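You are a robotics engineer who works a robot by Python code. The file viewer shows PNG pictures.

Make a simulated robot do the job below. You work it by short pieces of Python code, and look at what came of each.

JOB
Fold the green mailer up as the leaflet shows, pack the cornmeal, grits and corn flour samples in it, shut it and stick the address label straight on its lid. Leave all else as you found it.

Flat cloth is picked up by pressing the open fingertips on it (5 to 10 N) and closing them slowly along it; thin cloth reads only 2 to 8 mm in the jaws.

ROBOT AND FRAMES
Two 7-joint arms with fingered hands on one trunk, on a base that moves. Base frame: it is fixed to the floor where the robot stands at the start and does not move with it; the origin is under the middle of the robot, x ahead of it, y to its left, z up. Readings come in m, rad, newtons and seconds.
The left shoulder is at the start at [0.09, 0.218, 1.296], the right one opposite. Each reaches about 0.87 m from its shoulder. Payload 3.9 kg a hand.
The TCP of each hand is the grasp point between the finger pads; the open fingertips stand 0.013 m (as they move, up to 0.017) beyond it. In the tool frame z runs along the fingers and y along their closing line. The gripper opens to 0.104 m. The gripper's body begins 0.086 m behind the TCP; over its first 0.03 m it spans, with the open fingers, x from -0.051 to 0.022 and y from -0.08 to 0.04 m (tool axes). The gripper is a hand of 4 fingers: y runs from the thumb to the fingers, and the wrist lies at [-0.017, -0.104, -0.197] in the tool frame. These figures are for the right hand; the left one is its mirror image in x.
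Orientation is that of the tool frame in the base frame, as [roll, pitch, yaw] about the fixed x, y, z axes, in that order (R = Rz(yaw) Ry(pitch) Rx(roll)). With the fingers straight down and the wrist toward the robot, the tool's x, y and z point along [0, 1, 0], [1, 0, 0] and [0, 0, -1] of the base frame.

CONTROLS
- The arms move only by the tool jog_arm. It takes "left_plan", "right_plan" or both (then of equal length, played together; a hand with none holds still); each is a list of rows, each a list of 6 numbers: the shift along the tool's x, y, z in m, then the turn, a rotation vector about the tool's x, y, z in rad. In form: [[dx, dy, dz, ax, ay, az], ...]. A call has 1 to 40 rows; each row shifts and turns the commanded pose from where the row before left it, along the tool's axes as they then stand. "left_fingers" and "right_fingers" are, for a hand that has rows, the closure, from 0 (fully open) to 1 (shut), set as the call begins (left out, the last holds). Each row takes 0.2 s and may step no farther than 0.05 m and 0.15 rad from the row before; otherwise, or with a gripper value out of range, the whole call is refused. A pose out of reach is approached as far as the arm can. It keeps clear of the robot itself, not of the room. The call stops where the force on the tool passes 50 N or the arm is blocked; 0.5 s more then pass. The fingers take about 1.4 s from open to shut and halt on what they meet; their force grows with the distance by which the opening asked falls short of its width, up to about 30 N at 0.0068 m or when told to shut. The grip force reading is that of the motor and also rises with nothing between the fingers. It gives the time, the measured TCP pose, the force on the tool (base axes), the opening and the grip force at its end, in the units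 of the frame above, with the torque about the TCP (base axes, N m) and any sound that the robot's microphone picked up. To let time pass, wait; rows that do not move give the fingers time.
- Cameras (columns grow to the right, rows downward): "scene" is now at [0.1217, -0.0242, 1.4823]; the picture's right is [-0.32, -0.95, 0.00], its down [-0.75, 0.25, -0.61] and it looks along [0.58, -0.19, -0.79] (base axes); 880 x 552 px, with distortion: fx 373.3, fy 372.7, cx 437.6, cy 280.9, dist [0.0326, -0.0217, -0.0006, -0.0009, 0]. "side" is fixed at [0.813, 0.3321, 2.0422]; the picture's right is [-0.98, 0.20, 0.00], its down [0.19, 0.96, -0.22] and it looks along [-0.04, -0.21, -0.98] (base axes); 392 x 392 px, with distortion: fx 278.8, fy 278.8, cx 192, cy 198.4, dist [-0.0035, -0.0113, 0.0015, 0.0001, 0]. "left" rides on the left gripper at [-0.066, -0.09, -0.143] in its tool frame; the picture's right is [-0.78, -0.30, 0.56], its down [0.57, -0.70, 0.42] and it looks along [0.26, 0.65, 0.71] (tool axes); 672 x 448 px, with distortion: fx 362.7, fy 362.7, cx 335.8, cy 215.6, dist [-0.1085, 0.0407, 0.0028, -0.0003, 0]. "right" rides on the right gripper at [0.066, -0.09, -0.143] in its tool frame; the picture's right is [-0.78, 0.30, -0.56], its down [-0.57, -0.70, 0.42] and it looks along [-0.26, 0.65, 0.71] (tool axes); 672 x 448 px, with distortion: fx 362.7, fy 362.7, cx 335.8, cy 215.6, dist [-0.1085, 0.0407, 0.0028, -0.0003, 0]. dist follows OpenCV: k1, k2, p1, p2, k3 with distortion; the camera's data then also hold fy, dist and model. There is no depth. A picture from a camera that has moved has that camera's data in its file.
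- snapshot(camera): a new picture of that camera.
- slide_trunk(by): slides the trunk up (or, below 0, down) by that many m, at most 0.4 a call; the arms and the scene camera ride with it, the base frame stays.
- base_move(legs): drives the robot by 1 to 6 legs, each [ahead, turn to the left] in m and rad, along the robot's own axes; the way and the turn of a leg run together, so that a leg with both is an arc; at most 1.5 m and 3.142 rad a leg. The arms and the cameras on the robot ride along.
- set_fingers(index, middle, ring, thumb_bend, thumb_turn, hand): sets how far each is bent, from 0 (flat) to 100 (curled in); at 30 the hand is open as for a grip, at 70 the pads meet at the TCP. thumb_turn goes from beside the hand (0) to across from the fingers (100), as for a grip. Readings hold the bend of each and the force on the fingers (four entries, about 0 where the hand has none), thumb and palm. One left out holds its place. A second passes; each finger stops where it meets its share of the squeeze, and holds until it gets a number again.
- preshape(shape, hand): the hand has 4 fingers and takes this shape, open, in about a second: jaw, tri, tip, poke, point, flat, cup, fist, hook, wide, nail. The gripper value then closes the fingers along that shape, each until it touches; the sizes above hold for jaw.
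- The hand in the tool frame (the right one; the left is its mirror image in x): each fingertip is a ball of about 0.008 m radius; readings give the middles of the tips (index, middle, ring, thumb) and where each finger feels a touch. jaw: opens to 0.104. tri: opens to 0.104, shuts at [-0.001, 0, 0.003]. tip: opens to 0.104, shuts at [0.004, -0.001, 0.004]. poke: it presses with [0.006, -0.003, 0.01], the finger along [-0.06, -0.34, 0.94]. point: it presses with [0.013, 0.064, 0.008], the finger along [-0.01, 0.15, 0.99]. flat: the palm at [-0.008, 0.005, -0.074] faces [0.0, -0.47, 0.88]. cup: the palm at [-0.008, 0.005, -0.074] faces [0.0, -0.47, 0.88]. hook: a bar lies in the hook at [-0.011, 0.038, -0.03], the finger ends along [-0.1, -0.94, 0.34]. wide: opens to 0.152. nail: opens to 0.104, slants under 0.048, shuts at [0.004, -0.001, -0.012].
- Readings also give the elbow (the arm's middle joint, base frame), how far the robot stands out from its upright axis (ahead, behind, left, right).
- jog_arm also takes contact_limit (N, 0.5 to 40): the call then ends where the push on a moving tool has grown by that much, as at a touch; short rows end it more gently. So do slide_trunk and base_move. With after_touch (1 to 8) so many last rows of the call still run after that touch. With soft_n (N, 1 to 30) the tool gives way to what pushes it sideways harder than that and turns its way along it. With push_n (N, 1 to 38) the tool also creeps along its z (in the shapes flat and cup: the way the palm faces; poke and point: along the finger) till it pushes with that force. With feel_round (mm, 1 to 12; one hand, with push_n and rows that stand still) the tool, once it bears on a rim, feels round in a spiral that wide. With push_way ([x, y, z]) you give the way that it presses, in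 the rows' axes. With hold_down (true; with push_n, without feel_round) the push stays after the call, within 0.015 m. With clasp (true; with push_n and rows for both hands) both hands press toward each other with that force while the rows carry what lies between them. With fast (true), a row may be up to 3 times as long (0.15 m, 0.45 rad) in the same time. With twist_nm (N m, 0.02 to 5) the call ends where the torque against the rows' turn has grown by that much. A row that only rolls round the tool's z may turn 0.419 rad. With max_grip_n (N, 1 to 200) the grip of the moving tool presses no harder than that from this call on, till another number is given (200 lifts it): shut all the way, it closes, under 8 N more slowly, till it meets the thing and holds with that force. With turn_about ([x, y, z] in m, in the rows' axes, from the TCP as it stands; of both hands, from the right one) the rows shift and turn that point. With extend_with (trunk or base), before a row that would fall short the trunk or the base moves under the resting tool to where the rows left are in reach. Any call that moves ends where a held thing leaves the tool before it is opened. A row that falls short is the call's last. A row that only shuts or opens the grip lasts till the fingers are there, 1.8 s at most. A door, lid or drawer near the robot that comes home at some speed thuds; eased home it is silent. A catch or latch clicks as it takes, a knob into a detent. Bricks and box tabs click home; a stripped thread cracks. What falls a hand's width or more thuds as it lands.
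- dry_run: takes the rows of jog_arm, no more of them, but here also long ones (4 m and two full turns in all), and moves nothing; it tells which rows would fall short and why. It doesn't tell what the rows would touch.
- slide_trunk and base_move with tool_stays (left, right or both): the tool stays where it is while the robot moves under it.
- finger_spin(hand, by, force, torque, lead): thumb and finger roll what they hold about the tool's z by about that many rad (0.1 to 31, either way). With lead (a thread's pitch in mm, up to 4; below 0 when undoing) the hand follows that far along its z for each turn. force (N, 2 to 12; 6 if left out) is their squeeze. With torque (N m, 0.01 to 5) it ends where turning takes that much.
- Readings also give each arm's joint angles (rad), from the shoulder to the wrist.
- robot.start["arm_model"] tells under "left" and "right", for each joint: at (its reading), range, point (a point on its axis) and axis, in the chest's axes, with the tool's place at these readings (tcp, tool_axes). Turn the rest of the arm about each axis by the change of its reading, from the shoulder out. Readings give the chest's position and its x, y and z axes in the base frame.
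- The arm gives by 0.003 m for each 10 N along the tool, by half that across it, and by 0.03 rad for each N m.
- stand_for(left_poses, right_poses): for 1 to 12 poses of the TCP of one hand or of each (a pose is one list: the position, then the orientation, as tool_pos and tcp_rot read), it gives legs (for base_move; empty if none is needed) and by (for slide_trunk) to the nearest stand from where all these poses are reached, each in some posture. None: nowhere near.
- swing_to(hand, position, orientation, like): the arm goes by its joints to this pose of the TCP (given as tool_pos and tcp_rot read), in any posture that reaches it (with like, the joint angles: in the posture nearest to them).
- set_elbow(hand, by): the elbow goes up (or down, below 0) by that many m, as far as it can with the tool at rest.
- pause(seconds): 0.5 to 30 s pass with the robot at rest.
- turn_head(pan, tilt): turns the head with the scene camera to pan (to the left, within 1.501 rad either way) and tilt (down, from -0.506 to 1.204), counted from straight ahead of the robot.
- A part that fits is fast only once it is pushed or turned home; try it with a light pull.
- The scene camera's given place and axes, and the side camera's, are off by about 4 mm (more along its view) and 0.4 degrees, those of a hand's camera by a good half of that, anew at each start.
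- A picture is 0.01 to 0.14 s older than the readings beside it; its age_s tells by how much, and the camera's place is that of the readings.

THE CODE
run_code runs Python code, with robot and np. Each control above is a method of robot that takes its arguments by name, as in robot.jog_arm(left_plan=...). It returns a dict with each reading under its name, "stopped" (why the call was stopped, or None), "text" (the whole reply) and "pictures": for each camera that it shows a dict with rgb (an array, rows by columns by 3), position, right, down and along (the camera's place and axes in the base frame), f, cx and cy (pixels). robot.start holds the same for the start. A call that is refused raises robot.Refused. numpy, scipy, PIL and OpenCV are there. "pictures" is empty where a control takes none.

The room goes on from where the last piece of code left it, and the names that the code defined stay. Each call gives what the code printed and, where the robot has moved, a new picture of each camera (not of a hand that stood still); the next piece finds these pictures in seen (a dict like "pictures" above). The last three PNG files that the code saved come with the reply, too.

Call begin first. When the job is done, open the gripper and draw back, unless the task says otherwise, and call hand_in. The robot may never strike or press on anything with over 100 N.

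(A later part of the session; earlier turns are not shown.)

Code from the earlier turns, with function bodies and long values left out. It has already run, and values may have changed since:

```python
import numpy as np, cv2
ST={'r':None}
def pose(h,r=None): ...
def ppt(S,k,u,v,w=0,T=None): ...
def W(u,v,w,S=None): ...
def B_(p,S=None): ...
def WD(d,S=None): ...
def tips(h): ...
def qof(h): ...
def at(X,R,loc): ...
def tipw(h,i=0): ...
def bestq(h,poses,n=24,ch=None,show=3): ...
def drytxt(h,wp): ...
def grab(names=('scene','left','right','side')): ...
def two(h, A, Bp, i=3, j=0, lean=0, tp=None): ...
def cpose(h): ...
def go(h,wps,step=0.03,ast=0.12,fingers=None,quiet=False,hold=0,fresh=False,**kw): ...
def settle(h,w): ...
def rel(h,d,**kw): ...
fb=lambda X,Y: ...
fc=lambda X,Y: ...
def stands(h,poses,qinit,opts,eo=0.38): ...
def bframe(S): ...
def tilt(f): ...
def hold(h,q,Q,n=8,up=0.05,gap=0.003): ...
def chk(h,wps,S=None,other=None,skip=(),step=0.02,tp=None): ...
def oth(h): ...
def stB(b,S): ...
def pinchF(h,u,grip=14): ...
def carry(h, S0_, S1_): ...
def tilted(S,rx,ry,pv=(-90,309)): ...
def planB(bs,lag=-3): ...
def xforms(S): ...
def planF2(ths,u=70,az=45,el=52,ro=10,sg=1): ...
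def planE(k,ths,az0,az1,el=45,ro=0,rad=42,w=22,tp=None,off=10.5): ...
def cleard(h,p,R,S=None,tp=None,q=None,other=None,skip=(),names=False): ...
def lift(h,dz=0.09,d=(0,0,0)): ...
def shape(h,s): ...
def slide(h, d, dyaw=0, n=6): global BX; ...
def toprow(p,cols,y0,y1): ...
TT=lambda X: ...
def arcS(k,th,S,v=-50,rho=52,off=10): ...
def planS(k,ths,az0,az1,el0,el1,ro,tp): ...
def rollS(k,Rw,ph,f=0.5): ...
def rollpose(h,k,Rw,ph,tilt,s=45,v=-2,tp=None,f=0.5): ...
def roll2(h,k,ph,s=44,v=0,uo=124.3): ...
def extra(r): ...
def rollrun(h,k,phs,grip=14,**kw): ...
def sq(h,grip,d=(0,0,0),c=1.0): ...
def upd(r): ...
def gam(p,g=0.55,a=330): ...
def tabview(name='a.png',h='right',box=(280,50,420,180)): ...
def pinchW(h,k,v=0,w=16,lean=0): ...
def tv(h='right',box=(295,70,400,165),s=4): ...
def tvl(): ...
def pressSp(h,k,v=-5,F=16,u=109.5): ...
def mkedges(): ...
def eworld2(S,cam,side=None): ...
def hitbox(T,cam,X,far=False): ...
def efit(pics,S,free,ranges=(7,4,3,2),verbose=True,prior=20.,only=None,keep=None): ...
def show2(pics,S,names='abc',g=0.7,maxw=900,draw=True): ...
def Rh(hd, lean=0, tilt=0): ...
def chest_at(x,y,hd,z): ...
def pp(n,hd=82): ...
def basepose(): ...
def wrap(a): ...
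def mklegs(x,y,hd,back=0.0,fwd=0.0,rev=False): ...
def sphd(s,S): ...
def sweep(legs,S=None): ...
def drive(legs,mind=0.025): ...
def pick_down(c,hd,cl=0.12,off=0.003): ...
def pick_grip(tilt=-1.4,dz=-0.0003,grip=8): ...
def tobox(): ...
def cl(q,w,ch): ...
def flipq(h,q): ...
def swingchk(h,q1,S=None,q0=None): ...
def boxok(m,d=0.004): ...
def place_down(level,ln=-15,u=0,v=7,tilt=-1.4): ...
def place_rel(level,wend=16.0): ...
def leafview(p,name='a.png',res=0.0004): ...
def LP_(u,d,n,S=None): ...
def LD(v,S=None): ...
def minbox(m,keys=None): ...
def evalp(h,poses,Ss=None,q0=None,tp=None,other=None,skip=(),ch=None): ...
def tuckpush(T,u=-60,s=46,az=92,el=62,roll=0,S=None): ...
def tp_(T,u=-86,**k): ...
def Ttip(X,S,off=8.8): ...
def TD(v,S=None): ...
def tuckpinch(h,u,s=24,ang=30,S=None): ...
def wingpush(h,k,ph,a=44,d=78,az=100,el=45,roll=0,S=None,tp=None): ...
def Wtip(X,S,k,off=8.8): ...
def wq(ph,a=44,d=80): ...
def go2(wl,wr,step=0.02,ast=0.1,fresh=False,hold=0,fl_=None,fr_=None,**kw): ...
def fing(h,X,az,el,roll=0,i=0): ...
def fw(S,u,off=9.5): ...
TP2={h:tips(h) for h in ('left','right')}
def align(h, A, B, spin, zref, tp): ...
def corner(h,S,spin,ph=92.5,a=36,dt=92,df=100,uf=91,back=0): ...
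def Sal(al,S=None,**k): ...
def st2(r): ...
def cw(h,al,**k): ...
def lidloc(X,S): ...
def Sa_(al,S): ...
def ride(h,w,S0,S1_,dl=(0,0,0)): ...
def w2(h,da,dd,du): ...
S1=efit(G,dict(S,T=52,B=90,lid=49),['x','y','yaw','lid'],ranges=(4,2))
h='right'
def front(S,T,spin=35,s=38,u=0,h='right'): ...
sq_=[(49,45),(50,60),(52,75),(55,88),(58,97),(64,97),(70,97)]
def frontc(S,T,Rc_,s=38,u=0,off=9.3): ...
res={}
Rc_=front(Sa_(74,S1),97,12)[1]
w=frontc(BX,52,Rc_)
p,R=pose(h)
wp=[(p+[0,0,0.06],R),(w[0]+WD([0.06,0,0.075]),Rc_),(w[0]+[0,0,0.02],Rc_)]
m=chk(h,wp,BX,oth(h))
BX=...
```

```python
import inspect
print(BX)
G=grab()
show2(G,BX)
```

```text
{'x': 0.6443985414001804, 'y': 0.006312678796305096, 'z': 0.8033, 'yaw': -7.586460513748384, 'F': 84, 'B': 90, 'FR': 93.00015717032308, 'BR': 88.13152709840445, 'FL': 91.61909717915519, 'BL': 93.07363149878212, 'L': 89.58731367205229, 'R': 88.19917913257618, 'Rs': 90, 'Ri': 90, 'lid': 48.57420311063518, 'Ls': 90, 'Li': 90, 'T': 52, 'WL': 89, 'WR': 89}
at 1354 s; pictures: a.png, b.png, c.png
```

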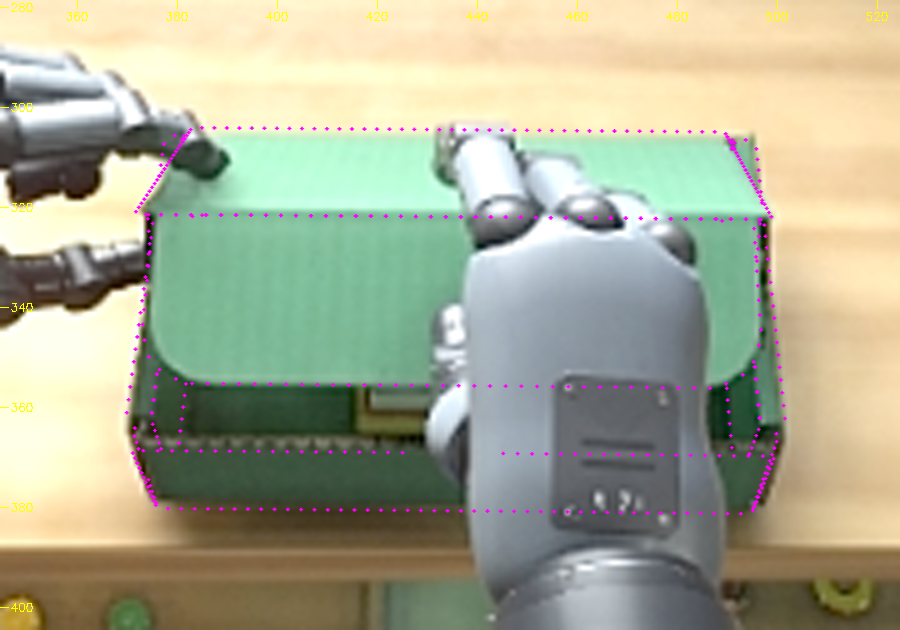

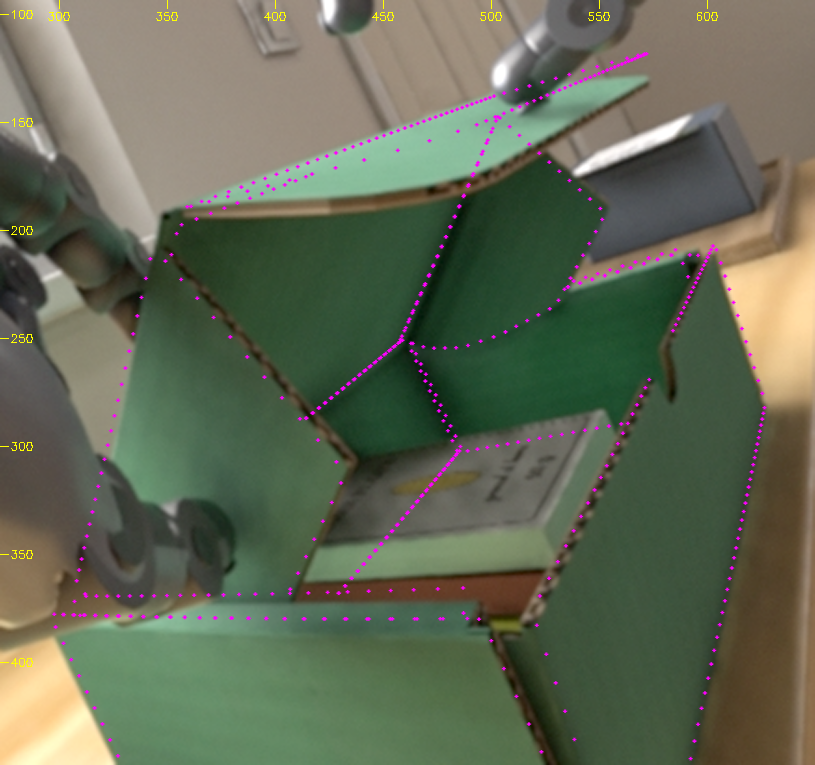

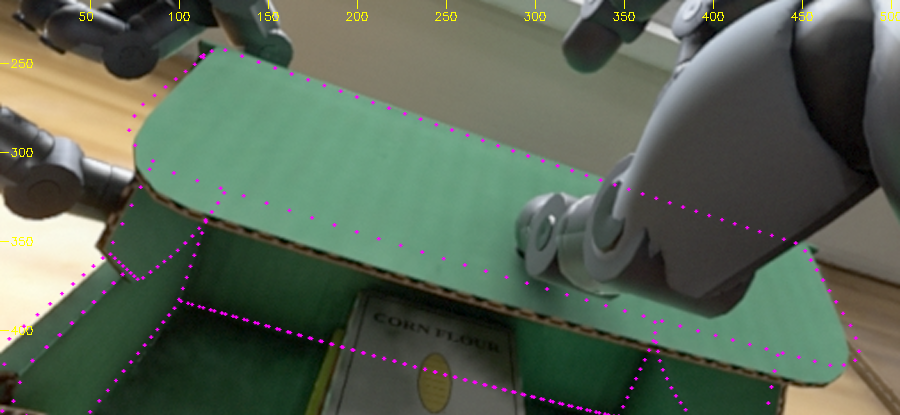

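```python
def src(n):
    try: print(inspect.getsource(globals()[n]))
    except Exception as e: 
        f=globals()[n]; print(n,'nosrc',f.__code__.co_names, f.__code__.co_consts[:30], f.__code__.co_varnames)
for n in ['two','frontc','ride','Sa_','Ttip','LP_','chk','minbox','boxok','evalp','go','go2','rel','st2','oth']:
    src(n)
for h in ['left','right']:
    p,R=pose(h); print(h,B_(p,BX).round(1),R.round(2),qof(h).round(2)); print([B_(t,BX).round(1) for t in tipw(h)])
print(TP2, Rc_)
```

```text
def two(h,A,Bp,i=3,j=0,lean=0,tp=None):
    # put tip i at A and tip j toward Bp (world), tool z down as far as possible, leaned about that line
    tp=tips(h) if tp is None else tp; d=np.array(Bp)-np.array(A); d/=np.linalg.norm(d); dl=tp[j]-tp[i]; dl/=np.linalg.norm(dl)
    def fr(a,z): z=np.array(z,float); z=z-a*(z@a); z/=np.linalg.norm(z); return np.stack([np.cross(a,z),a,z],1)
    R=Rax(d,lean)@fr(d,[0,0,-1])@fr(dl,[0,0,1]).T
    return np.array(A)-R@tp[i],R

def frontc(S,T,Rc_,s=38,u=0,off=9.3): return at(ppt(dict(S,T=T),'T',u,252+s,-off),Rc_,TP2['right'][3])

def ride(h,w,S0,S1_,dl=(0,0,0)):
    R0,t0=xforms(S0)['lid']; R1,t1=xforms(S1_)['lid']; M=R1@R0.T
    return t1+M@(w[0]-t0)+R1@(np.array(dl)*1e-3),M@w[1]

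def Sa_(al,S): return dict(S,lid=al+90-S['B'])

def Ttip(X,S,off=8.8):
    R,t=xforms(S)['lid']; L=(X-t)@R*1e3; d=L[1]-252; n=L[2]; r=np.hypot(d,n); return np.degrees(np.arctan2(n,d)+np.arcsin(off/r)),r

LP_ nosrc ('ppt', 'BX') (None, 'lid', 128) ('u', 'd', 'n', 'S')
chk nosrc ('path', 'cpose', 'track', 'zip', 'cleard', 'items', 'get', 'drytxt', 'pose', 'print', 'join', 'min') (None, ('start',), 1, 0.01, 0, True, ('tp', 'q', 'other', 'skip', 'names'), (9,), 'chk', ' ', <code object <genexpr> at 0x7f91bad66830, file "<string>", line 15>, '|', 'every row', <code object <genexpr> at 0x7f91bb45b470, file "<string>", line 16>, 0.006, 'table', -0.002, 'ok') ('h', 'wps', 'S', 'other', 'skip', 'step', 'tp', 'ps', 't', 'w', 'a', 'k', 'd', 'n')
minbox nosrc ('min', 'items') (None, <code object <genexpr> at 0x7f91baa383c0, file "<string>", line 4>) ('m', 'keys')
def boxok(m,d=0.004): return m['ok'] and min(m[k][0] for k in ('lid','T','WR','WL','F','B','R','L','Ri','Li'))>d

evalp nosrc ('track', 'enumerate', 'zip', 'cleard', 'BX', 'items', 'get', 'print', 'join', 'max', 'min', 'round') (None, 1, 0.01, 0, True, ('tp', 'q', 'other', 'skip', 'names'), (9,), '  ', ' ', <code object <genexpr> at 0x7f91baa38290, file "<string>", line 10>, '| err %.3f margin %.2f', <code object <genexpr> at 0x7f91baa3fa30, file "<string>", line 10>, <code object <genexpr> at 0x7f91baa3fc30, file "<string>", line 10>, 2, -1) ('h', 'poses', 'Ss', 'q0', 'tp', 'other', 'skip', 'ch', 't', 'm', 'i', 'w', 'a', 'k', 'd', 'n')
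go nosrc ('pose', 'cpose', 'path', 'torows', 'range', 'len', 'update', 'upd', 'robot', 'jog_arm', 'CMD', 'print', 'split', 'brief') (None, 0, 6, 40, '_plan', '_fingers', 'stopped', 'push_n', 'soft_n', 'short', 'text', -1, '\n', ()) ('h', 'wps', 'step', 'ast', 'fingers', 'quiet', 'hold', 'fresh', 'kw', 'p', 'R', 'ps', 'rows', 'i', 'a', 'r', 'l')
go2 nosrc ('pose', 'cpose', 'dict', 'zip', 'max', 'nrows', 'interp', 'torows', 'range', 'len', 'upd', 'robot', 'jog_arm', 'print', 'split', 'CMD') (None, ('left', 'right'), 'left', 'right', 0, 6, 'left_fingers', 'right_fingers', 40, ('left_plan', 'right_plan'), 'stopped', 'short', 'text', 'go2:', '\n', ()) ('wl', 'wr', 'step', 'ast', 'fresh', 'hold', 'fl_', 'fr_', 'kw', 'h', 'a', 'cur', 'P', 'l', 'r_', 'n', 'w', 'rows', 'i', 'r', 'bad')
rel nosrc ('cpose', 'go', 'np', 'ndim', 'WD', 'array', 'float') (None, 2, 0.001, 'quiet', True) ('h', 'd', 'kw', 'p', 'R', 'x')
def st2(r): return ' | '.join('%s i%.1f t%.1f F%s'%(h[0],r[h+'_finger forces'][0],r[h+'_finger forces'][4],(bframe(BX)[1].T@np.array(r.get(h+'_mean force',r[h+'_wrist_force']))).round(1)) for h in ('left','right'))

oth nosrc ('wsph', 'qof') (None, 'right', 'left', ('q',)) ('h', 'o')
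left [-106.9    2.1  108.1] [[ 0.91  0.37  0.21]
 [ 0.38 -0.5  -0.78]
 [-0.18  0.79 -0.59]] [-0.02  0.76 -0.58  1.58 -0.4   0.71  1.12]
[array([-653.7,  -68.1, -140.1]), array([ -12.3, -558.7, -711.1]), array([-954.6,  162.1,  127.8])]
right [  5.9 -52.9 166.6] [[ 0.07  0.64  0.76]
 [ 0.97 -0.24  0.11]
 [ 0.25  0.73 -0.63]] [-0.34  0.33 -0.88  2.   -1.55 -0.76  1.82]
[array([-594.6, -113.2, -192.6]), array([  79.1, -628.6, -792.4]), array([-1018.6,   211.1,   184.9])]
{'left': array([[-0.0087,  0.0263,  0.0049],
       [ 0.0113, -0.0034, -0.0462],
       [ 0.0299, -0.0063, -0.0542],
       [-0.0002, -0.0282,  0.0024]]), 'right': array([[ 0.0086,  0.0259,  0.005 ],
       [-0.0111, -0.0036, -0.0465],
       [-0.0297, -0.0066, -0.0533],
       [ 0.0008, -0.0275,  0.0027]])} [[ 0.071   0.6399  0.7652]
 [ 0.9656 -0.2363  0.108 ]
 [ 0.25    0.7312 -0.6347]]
at 1354 s; pictures: none, as the robot has not moved
```

```python
def tW(h):
    p,R=pose(h); return np.array([p+R@t for t in tips(h)])
def tB(h,S=None): return np.array([B_(t,S or BX) for t in tW(h)]).round(1)
print(tB('left')); print(tB('right'))
w0=cpose('left')
w1=ride('left',w0,BX,BX,(-4,0,-12)); w2=ride('left',w0,BX,BX,(-40,10,-45))
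for lean in (-0.4,-0.2,0,0.2):
  for ua in (-27,-45):
    ws=two('left',W(ua,77,42,BX),W(ua+55,77,42,BX),lean=lean,tp=TP2['left'])
    print(lean,ua,B_(ws[0],BX).round(0),(bframe(BX)[1].T@ws[1][:,2]).round(2))
    up=(ws[0]+WD(-20,15,70,BX) if False else ws[0]+bframe(BX)[1]@np.array([-0.02,0.015,0.07]),ws[1])
    mid=(W(-130,80,170,BX),ws[1])
    m=chk('left',[w1,w2,mid,up,ws],BX,oth('left'))
    print(m['ok'],minbox(m))
```

```text
[[ -87.7    7.3  127.8]
 [-148.5   -4.8  130.4]
 [-165.4    8.3  129. ]
 [-117.3   -9.1   83.4]]
[[ -0.1 -34.  184.9]
 [ 25.7 -89.3 189.6]
 [ 45.1 -96.4 188.1]
 [  1.2 -69.3 143.8]]
-0.4 -27 [ 1. 82. 46.] [ 0.05 -0.01 -1.  ]
chk left B/th2:-1 lid/th2:-1 WL/thT:6 | every row is in reach
True -0.0010990018918263789
-0.4 -45 [-17.  82.  46.] [ 0.05 -0.01 -1.  ]
chk left B/th2:-1 lid/th2:-1 WL/thT:6 | every row is in reach
True -0.001099001891826339
-0.2 -27 [ 1. 82. 46.] [ 0.05 -0.   -1.  ]
chk left B/th2:-1 lid/th2:-1 WL/thT:6 | every row is in reach
True -0.001171913318738619
-0.2 -45 [-17.  82.  46.] [ 0.05 -0.   -1.  ]
chk left B/th2:-1 lid/th2:-1 WL/thT:6 | every row is in reach
True -0.001171913318738579
0 -27 [ 1. 82. 46.] [ 0.05  0.   -1.  ]
chk left B/th2:-1 lid/th2:-1 WL/thT:6 | every row is in reach
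True -0.0012447982815724738
0 -45 [-17.  82.  46.] [ 0.05  0.   -1.  ]
chk left B/th2:-1 lid/th2:-1 WL/thT:6 | every row is in reach
True -0.0012447982815724304
0.2 -27 [ 1. 82. 46.] [ 0.05  0.   -1.  ]
chk left B/th2:-1 lid/th2:-1 WL/thT:6 | every row is in reach
True -0.0013176558922477558
0.2 -45 [-17.  82.  46.] [ 0.05  0.   -1.  ]
chk left B/th2:-1 lid/th2:-1 WL/thT:6 | every row is in reach
True -0.0013176558922477176
at 1354 s; pictures: scene, side
```

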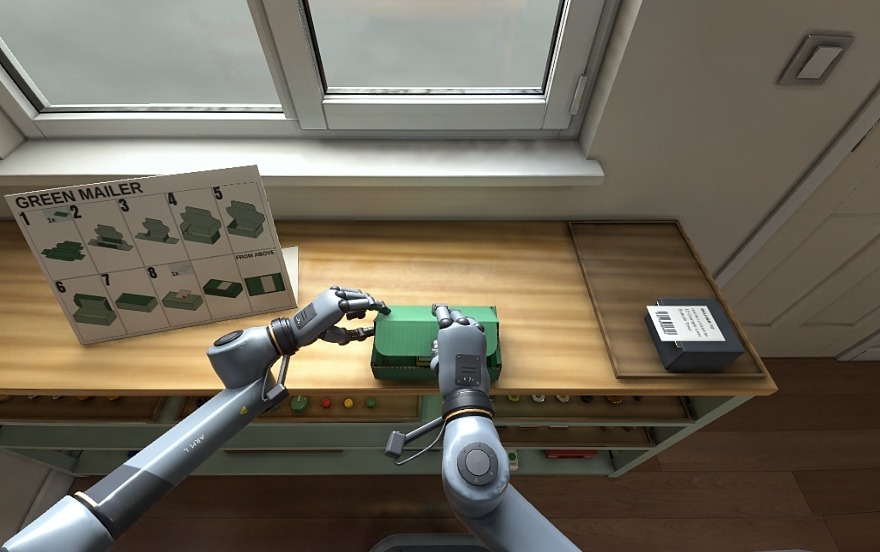

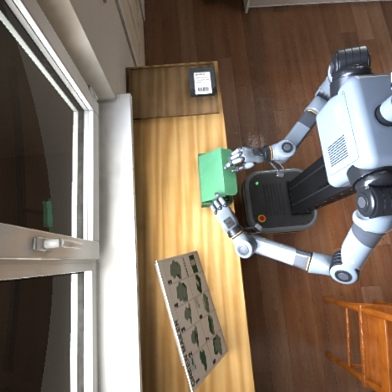

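```python
Rb=bframe(BX)[1]
for lean in (-25,-15,15,25):
  for ua in (-27,):
    ws=two('left',W(ua,77,42,BX),W(ua+55,77,42,BX),lean=lean,tp=TP2['left'])
    print(lean,ua,B_(ws[0],BX).round(0),(Rb.T@ws[1][:,2]).round(2))
    up=(ws[0]+Rb@np.array([-0.02,0.025,0.06]),ws[1])
    mid=(W(-130,80,170,BX),ws[1])
    m=chk('left',[w1,w2,mid,up,ws],BX,oth('left'))
    print(m['ok'],minbox(m), {k:(round(v[0]*1e3),v[1]) for k,v in m.items() if k!='ok' and v[0]<0.06})
```

```text
-25 -27 [ 1. 83. 43.] [ 0.05 -0.42 -0.91]
chk left B/thT:2 lid/th2:8 WL/thT:6 leaf/fore:20 | every row is in reach
True 0.002366048885515162 {'base': (33, np.str_('thT')), 'B': (2, np.str_('thT')), 'FL': (33, np.str_('thT')), 'BL': (36, np.str_('thT')), 'L': (21, np.str_('thT')), 'Ls': (21, np.str_('thT')), 'Li': (23, np.str_('thT')), 'lid': (8, np.str_('th2')), 'WL': (6, np.str_('thT')), 'T': (32, np.str_('idx2')), 'table': (34, np.str_('thT')), 'leaf': (20, np.str_('fore'))}
-15 -27 [ 1. 82. 44.] [ 0.05 -0.26 -0.96]
chk left B/thT:3 lid/th2:4 WL/thT:6 | every row is in reach
True 0.0025360349377552896 {'base': (33, np.str_('thT')), 'B': (3, np.str_('thT')), 'FL': (33, np.str_('thT')), 'BL': (36, np.str_('thT')), 'L': (21, np.str_('thT')), 'Ls': (21, np.str_('thT')), 'Li': (23, np.str_('thT')), 'lid': (4, np.str_('th2')), 'WL': (6, np.str_('thT')), 'T': (32, np.str_('idx2')), 'table': (34, np.str_('thT')), 'leaf': (44, np.str_('fore'))}
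15 -27 [ 1. 80. 47.] [ 0.05  0.26 -0.96]
chk left B/th2:-7 lid/th2:-6 WL/thT:6 T/cam:1 | every row is in reach
True -0.006571448224041498 {'base': (33, np.str_('thT')), 'B': (-7, np.str_('th2')), 'FL': (33, np.str_('thT')), 'BL': (36, np.str_('thT')), 'L': (21, np.str_('thT')), 'Ls': (21, np.str_('thT')), 'Li': (23, np.str_('thT')), 'lid': (-6, np.str_('th2')), 'WR': (57, np.str_('idx1')), 'WL': (6, np.str_('thT')), 'T': (1, np.str_('cam')), 'table': (34, np.str_('thT'))}
25 -27 [ 1. 80. 47.] [ 0.05  0.42 -0.91]
chk left B/th2:-10 lid/th2:-10 WL/thT:6 T/cam:-17 | every row is in reach
True -0.01680622198568727 {'base': (33, np.str_('thT')), 'B': (-10, np.str_('th2')), 'FL': (33, np.str_('thT')), 'BL': (36, np.str_('thT')), 'L': (21, np.str_('thT')), 'Ls': (21, np.str_('thT')), 'Li': (23, np.str_('thT')), 'lid': (-10, np.str_('th2')), 'WR': (56, np.str_('idx1')), 'WL': (6, np.str_('thT')), 'T': (-17, np.str_('cam')), 'table': (34, np.str_('thT')), 'other': (51, np.str_('flange'))}
at 1354 s; pictures: scene, side
```

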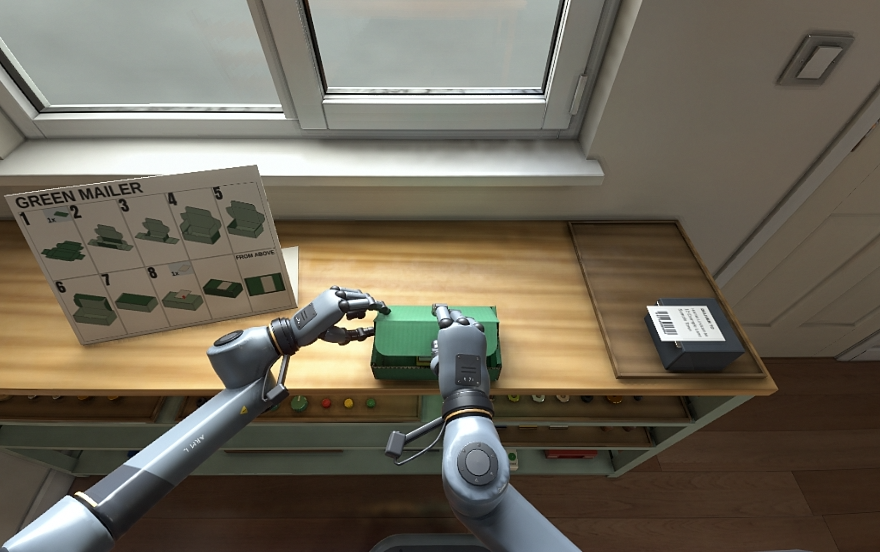

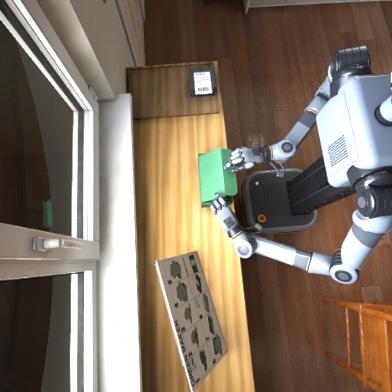

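```python
ws=two('left',W(-25,79,45,BX),W(30,79,45,BX),lean=-14,tp=TP2['left'])
up=(ws[0]+Rb@np.array([-0.01,0.02,0.05]),ws[1])
mid=(W(-130,75,170,BX),ws[1])
m=chk('left',[w1,w2,mid,up,ws],BX,oth('left')); print({k:(round(v[0]*1e3),v[1]) for k,v in m.items() if k!='ok' and v[0]<0.06})
r=go('left',[w1],step=0.004,hold=2,quiet=True); print(st2(r))
r=go('left',[w2],step=0.012,hold=2,quiet=True); print(st2(r))
r=go('left',[mid,up],step=0.02,ast=0.08,hold=2,quiet=True); print(st2(r),r['stopped'])
print(tB('left'),qof('left').round(2))
G=grab()
show2(G,BX)
```

```text
chk left B/thT:5 lid/th2:6 WL/thT:6 | every row is in reach
{'base': (36, np.str_('thT')), 'B': (5, np.str_('thT')), 'FL': (33, np.str_('thT')), 'BL': (36, np.str_('thT')), 'L': (21, np.str_('thT')), 'Ls': (21, np.str_('thT')), 'Li': (23, np.str_('thT')), 'lid': (6, np.str_('th2')), 'WL': (6, np.str_('thT')), 'T': (32, np.str_('idx2')), 'table': (37, np.str_('thT')), 'leaf': (50, np.str_('fore'))}
l i0.0 t0.0 F[-0.3 -0.  -0.1] | r i0.0 t1.5 F[0.2 0.3 1.4]
l i0.1 t0.0 F[-0.1 -0.1 -0.3] | r i0.0 t0.5 F[ 0.2 -0.6  0.9]
l i0.0 t0.1 F[ 0.2  0.3 -0.1] | r i0.0 t0.8 F[ 0.4 -0.3  1.2] None
[[ 21.3  98.7  96.7]
 [-13.7 124.5 141.1]
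 [-20.1 144.7 143.8]
 [-34.6  98.5  95.3]] [ 1.12  0.51 -1.33  0.78 -0.95  1.09  1.96]
at 1362 s; pictures: scene, left, side, a.png, b.png, c.png
```

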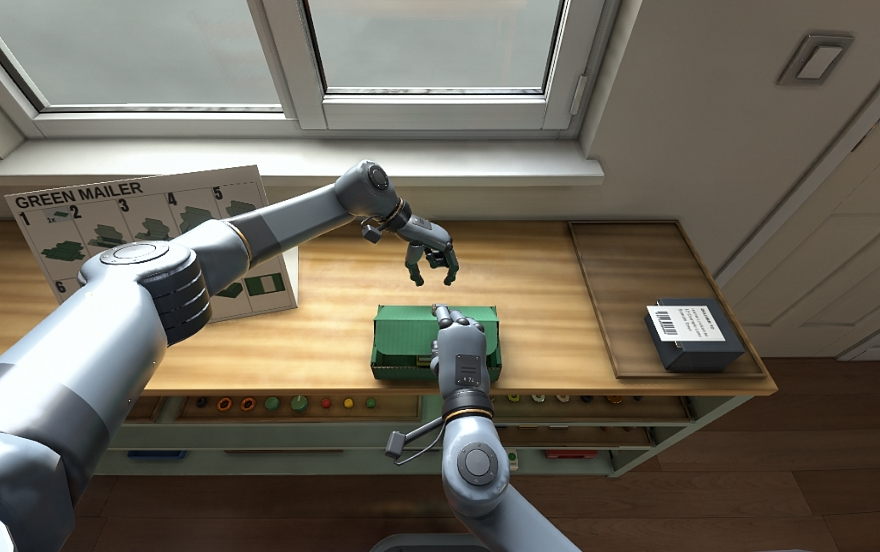

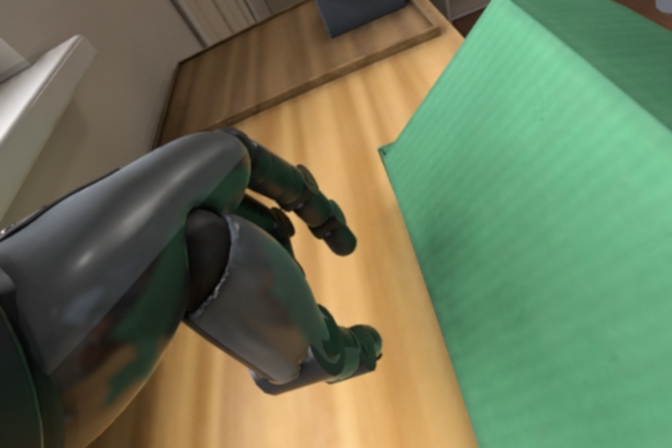

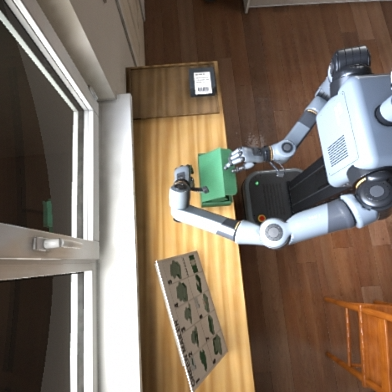

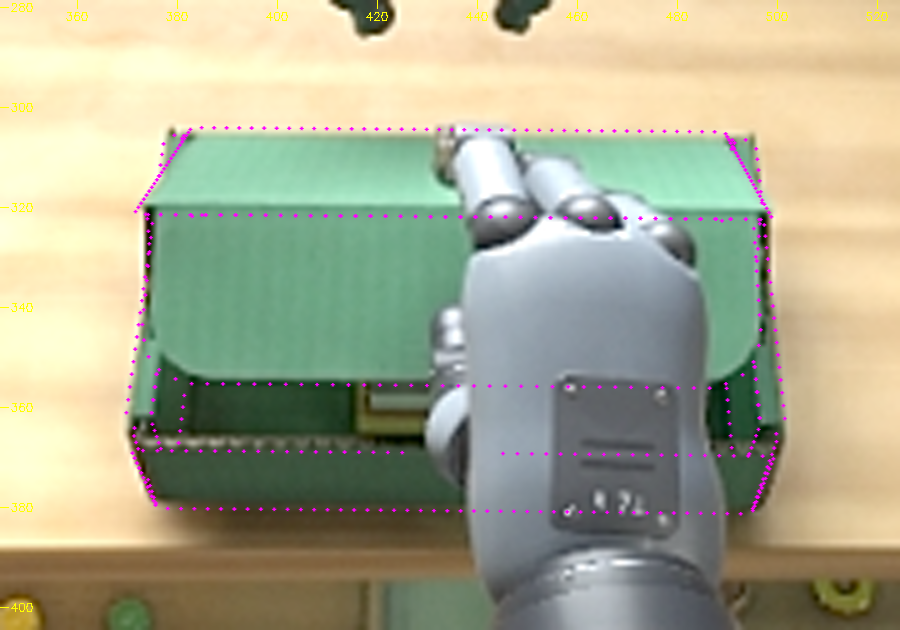

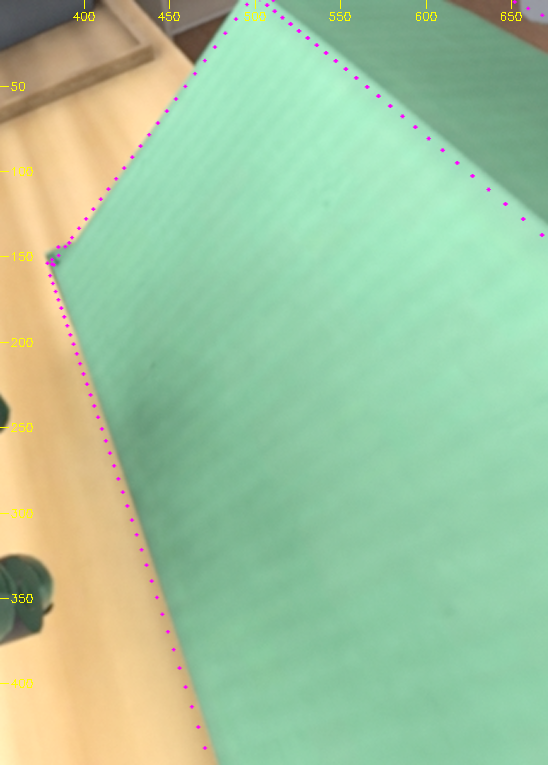

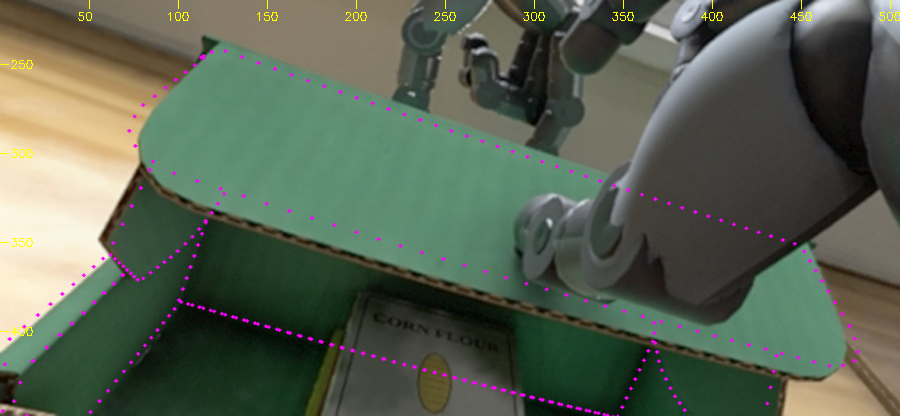

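```python
S=efit(G,dict(BX),['x','y','yaw','lid','F','T'],ranges=(5,3,2,2))
print({k:round(S[k],4) for k in ['x','y','yaw','lid','F','T','B']})
show2(G,S)
```

```text
x=0.6422(0.1) y=0.0061(0.2) yaw=-7.6(0.1) lid=47.4(0.2) F=87.1(0.5) T=53.0(1.1) | n [193, 57, 35, 105] med 0.43
{'x': 0.6422, 'y': 0.0061, 'yaw': -7.5711, 'lid': 47.4011, 'F': 87.123, 'T': 52.9879, 'B': 90}
at 1362 s; pictures: a.png, b.png, c.png
```

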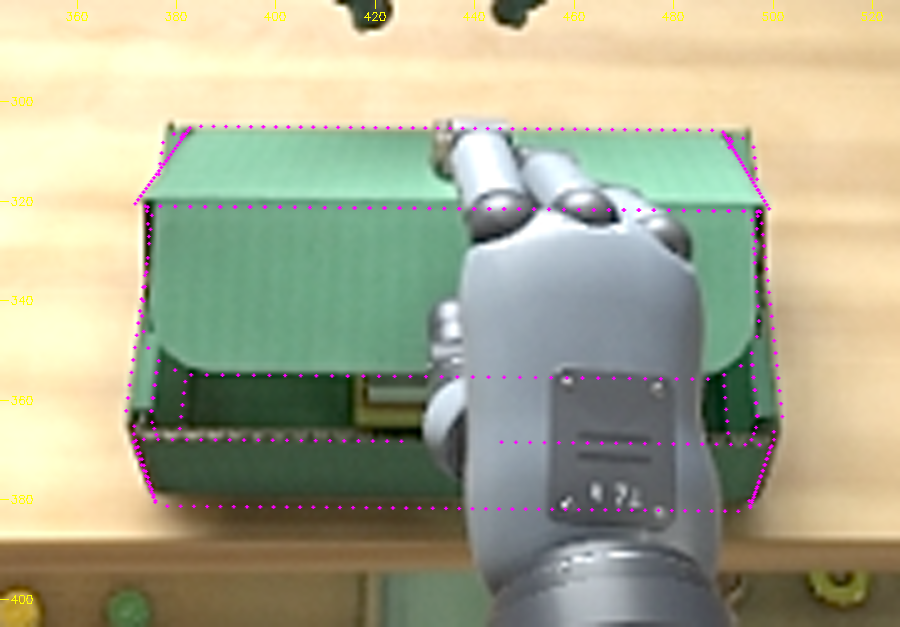

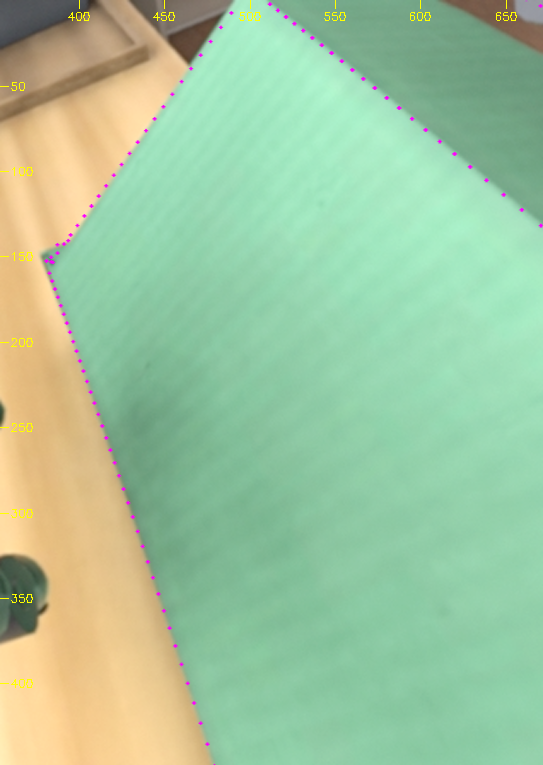

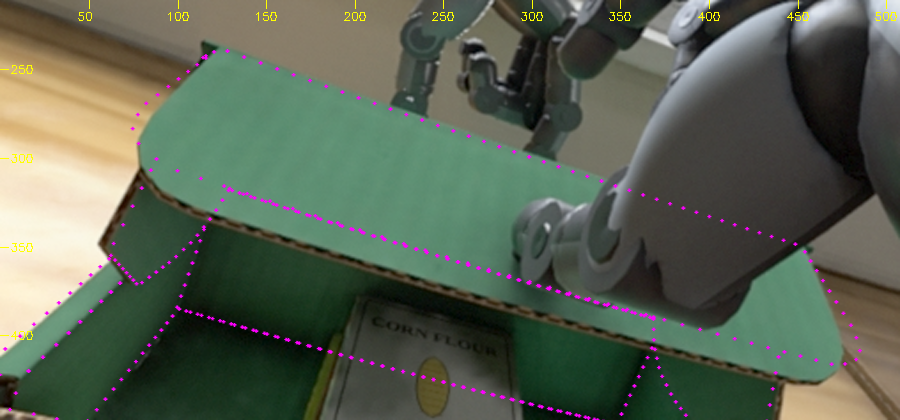

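```python
BX.update(x=0.6440,y=0.0062,yaw=-7.6,lid=47.4,T=54,F=86)
Rb=bframe(BX)[1]
ws=two('left',W(-25,81,45,BX),W(30,81,45,BX),lean=-14,tp=TP2['left'])
r=go('left',[ws],step=0.008,hold=2,quiet=True,contact_limit=3); print(st2(r),r['stopped']); print(tB('left'))
for k in range(3):
    r=rel('left',[0,-2,0],hold=2); print(st2(r)); print(tB('left')[[0,3]])
    if r['left_finger forces'][0]>0.3 or r['left_finger forces'][4]>0.3: break
print(tB('right')[[0,3]])
for al,T in sq_:
    w=frontc(Sa_(al,BX),T,Rc_); print(al,T,B_(w[0]+w[1]@TP2['right'][3],BX).round(1),B_(w[0]+w[1]@TP2['right'][0],BX).round(1),'tuck tip',B_(ppt(dict(Sa_(al,BX),T=T),'T',0,309,0),BX).round(1))
```

```text
l i0.0 t0.1 F[ 0.1 -0.2 -0. ] | r i0.1 t1.0 F[-0.3 -0.3  1.4] None
[[ 30.2  80.5  45.2]
 [ -4.7 106.3  89.6]
 [-11.1 126.5  92.3]
 [-25.7  80.3  43.8]]
l i0.0 t0.1 F[-0.1  0.  -0.2] | r i0.0 t0.9 F[0.5 0.4 1.3]
[[ 29.8  79.1  44.2]
 [-26.1  79.   42.8]]
l i0.1 t0.1 F[ 0.3 -0.1  0.3] | r i0.1 t0.8 F[-0.2 -0.3  0.9]
[[ 30.2  76.2  45.9]
 [-25.7  76.1  44.5]]
l i0.0 t0.1 F[-0.   0.4  0.2] | r i0.0 t1.0 F[ 0.3 -0.6  1.1]
[[ 30.1  72.9  46.7]
 [-25.8  72.7  45.3]]
[[ -0.1 -33.6 184.7]
 [  0.7 -68.5 144.2]]
49 45 [ -0.  -67.6 151.5] [ -0.  -30.8 191. ] tuck tip [ -0.  -85.9 140.9]
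50 60 [ -0.  -69.4 138.9] [ -0.  -32.6 178.5] tuck tip [ -0.  -84.1 123.7]
52 75 [ -0.  -69.2 124.4] [ -0.  -32.4 163.9] tuck tip [  0.  -78.7 105.5]
55 88 [ -0.  -67.4 109.9] [ -0.  -30.6 149.4] tuck tip [  0.  -71.4  89.1]
58 97 [  0.  -65.1  98.7] [ -0.  -28.3 138.2] tuck tip [  0.  -64.7  77.6]
64 97 [ -0.  -68.1  85. ] [ -0.  -31.3 124.5] tuck tip [ -0.  -65.5  64. ]
70 97 [ -0.  -69.6  71. ] [ -0.  -32.8 110.5] tuck tip [ -0.  -64.8  50.4]
at 1367 s; pictures: scene, left, side
```

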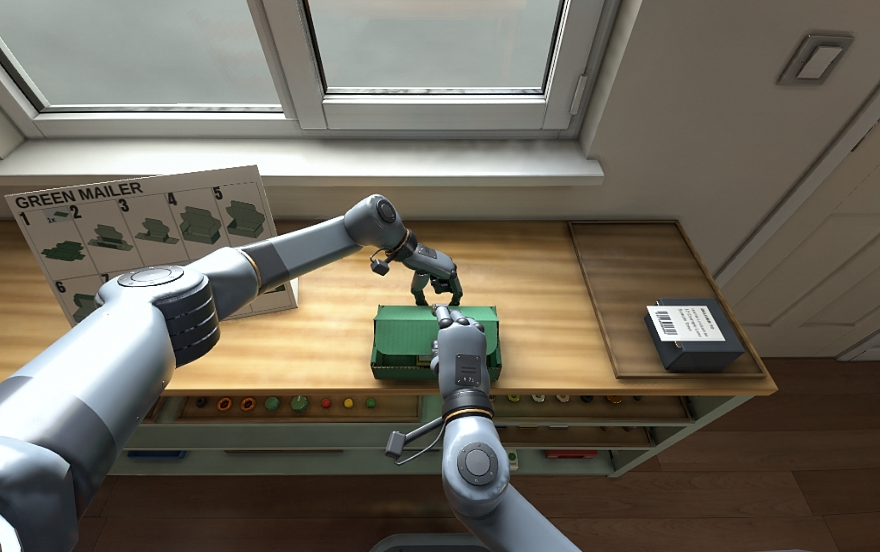

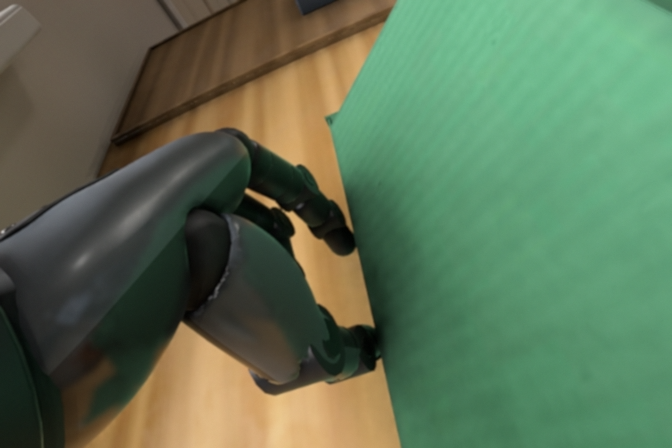

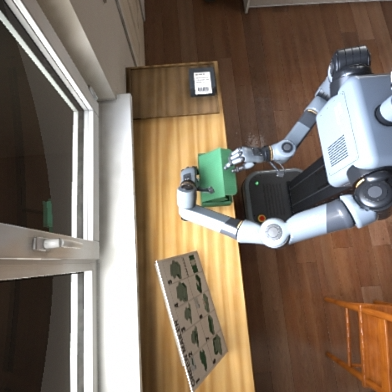

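```python
for al,T in [(49,60),(52,75),(55,88)]:
    r=go('right',[frontc(Sa_(al,BX),T,Rc_)],step=0.003,hold=2,quiet=True); print(al,T,st2(r),r['stopped'],tB('right')[3])
G=grab()
S=dict(Sa_(55,BX),T=88)
show2(G,S)
```

```text
49 60 l i0.0 t0.1 F[ 0.  -0.3 -0.2] | r i0.1 t1.6 F[ 0.6 -0.5  1.8] None [ -0.1 -69.2 140.5]
52 75 l i0.1 t0.0 F[ 0.3  0.2 -0.2] | r i0.0 t3.2 F[ 0.4 -1.1  1.9] None [  1.1 -71.7 123.7]
55 88 l i0.1 t1.1 F[-0.2  0.8  0. ] | r i0.0 t3.7 F[ 0.3 -2.6  2.4] None [  0.5 -71.8 108.7]
at 1372 s; pictures: scene, right, side, a.png, b.png, c.png
```

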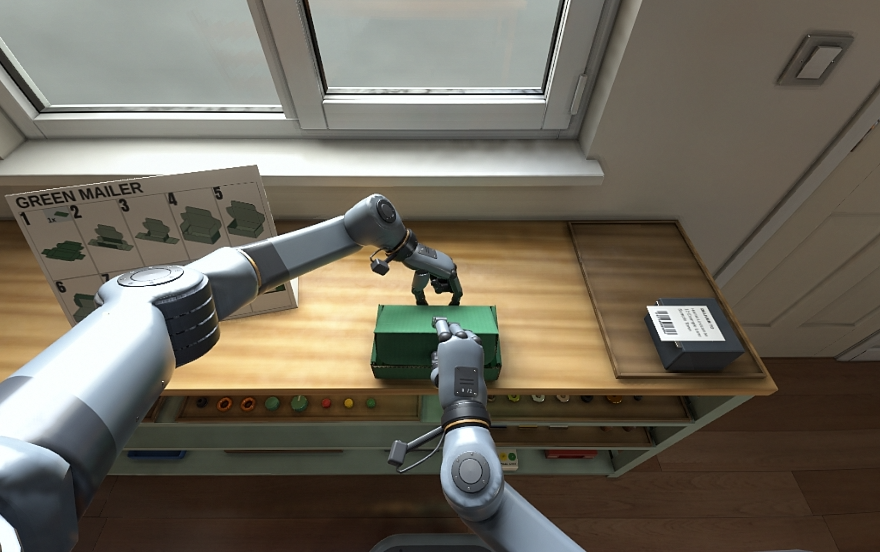

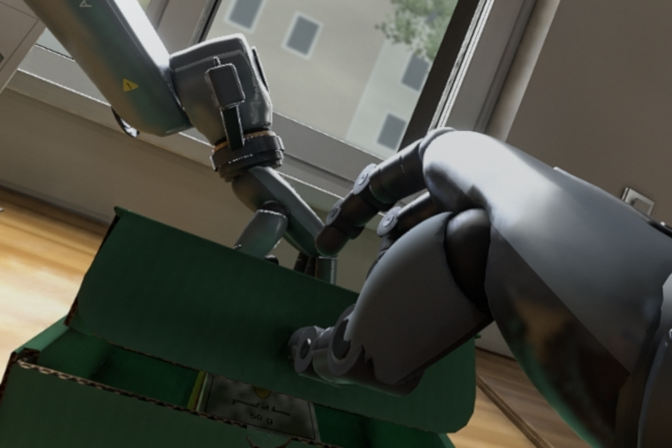

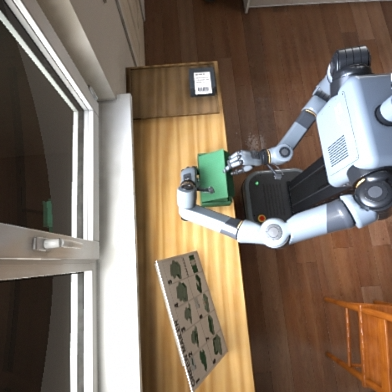

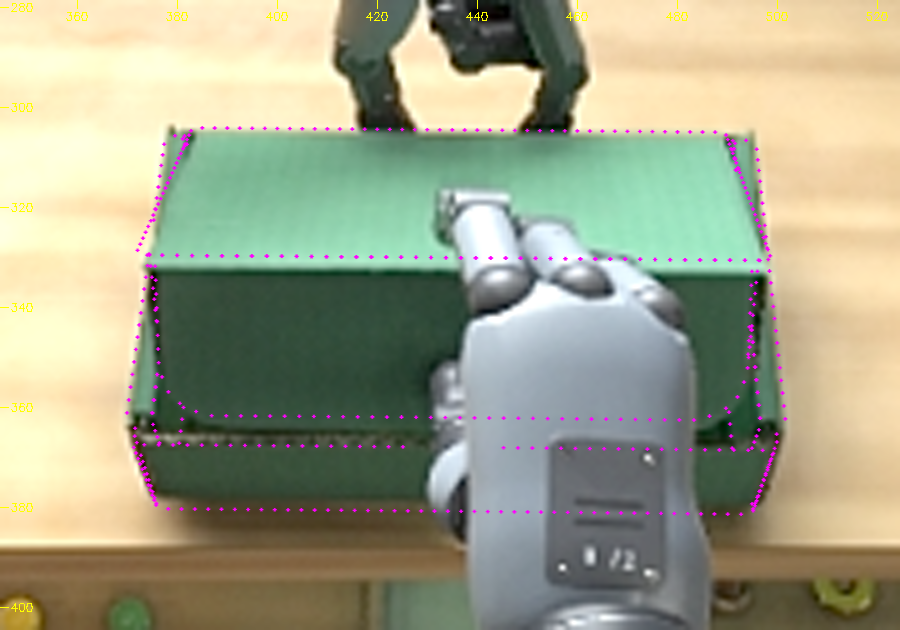

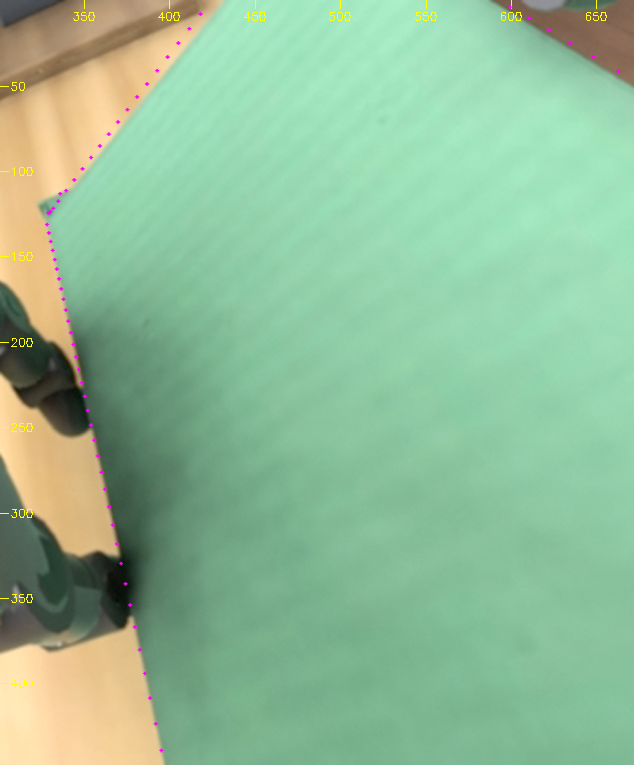

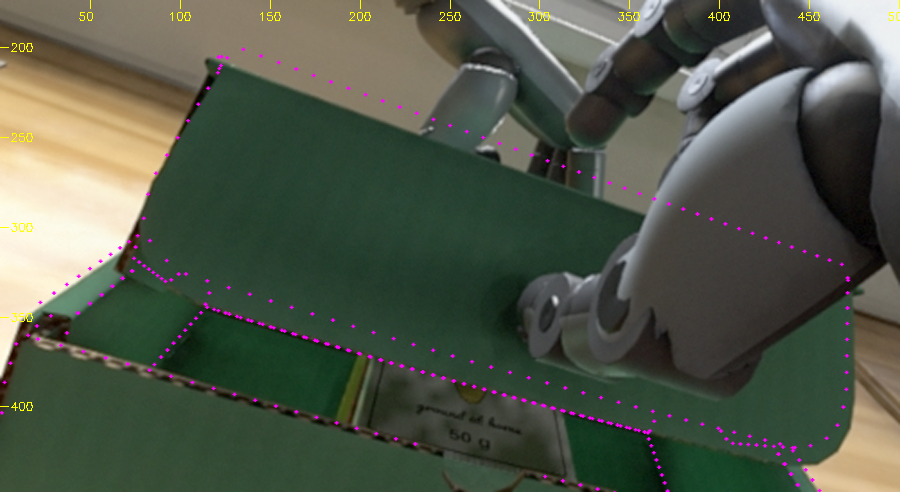

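```python
S=efit(G,dict(Sa_(58,BX),T=86),['x','y','yaw','lid','F','T'],ranges=(6,4,3,2))
def tuckinfo(S):
    tt=B_(ppt(S,'T',0,309,0),S); ft=B_(ppt(S,'F',0,-64.5-63,0),S)
    print({k:round(S[k],4) for k in ['x','y','yaw','lid','F','T','B']},'tuck tip',tt.round(1),'front top',ft.round(1),'thumb T,r',np.round(Ttip(tW('right')[3],S),1))
tuckinfo(S)
show2(G,S)
```

```text
x=0.6436(0.2) y=0.0058(0.2) yaw=-7.6(0.1) lid=57.6(0.1) F=85.5(0.4) T=85.8(1.5) | n [170, 41, 51, 106] med 0.41
{'x': 0.6436, 'y': 0.0058, 'yaw': -7.5593, 'lid': 57.6202, 'F': 85.5218, 'T': 85.8266, 'B': 90} tuck tip [ -0.  -74.2  84.1] front top [  0.  -69.4  62.8] thumb T,r [80.1 37.7]
at 1372 s; pictures: a.png, b.png, c.png
```

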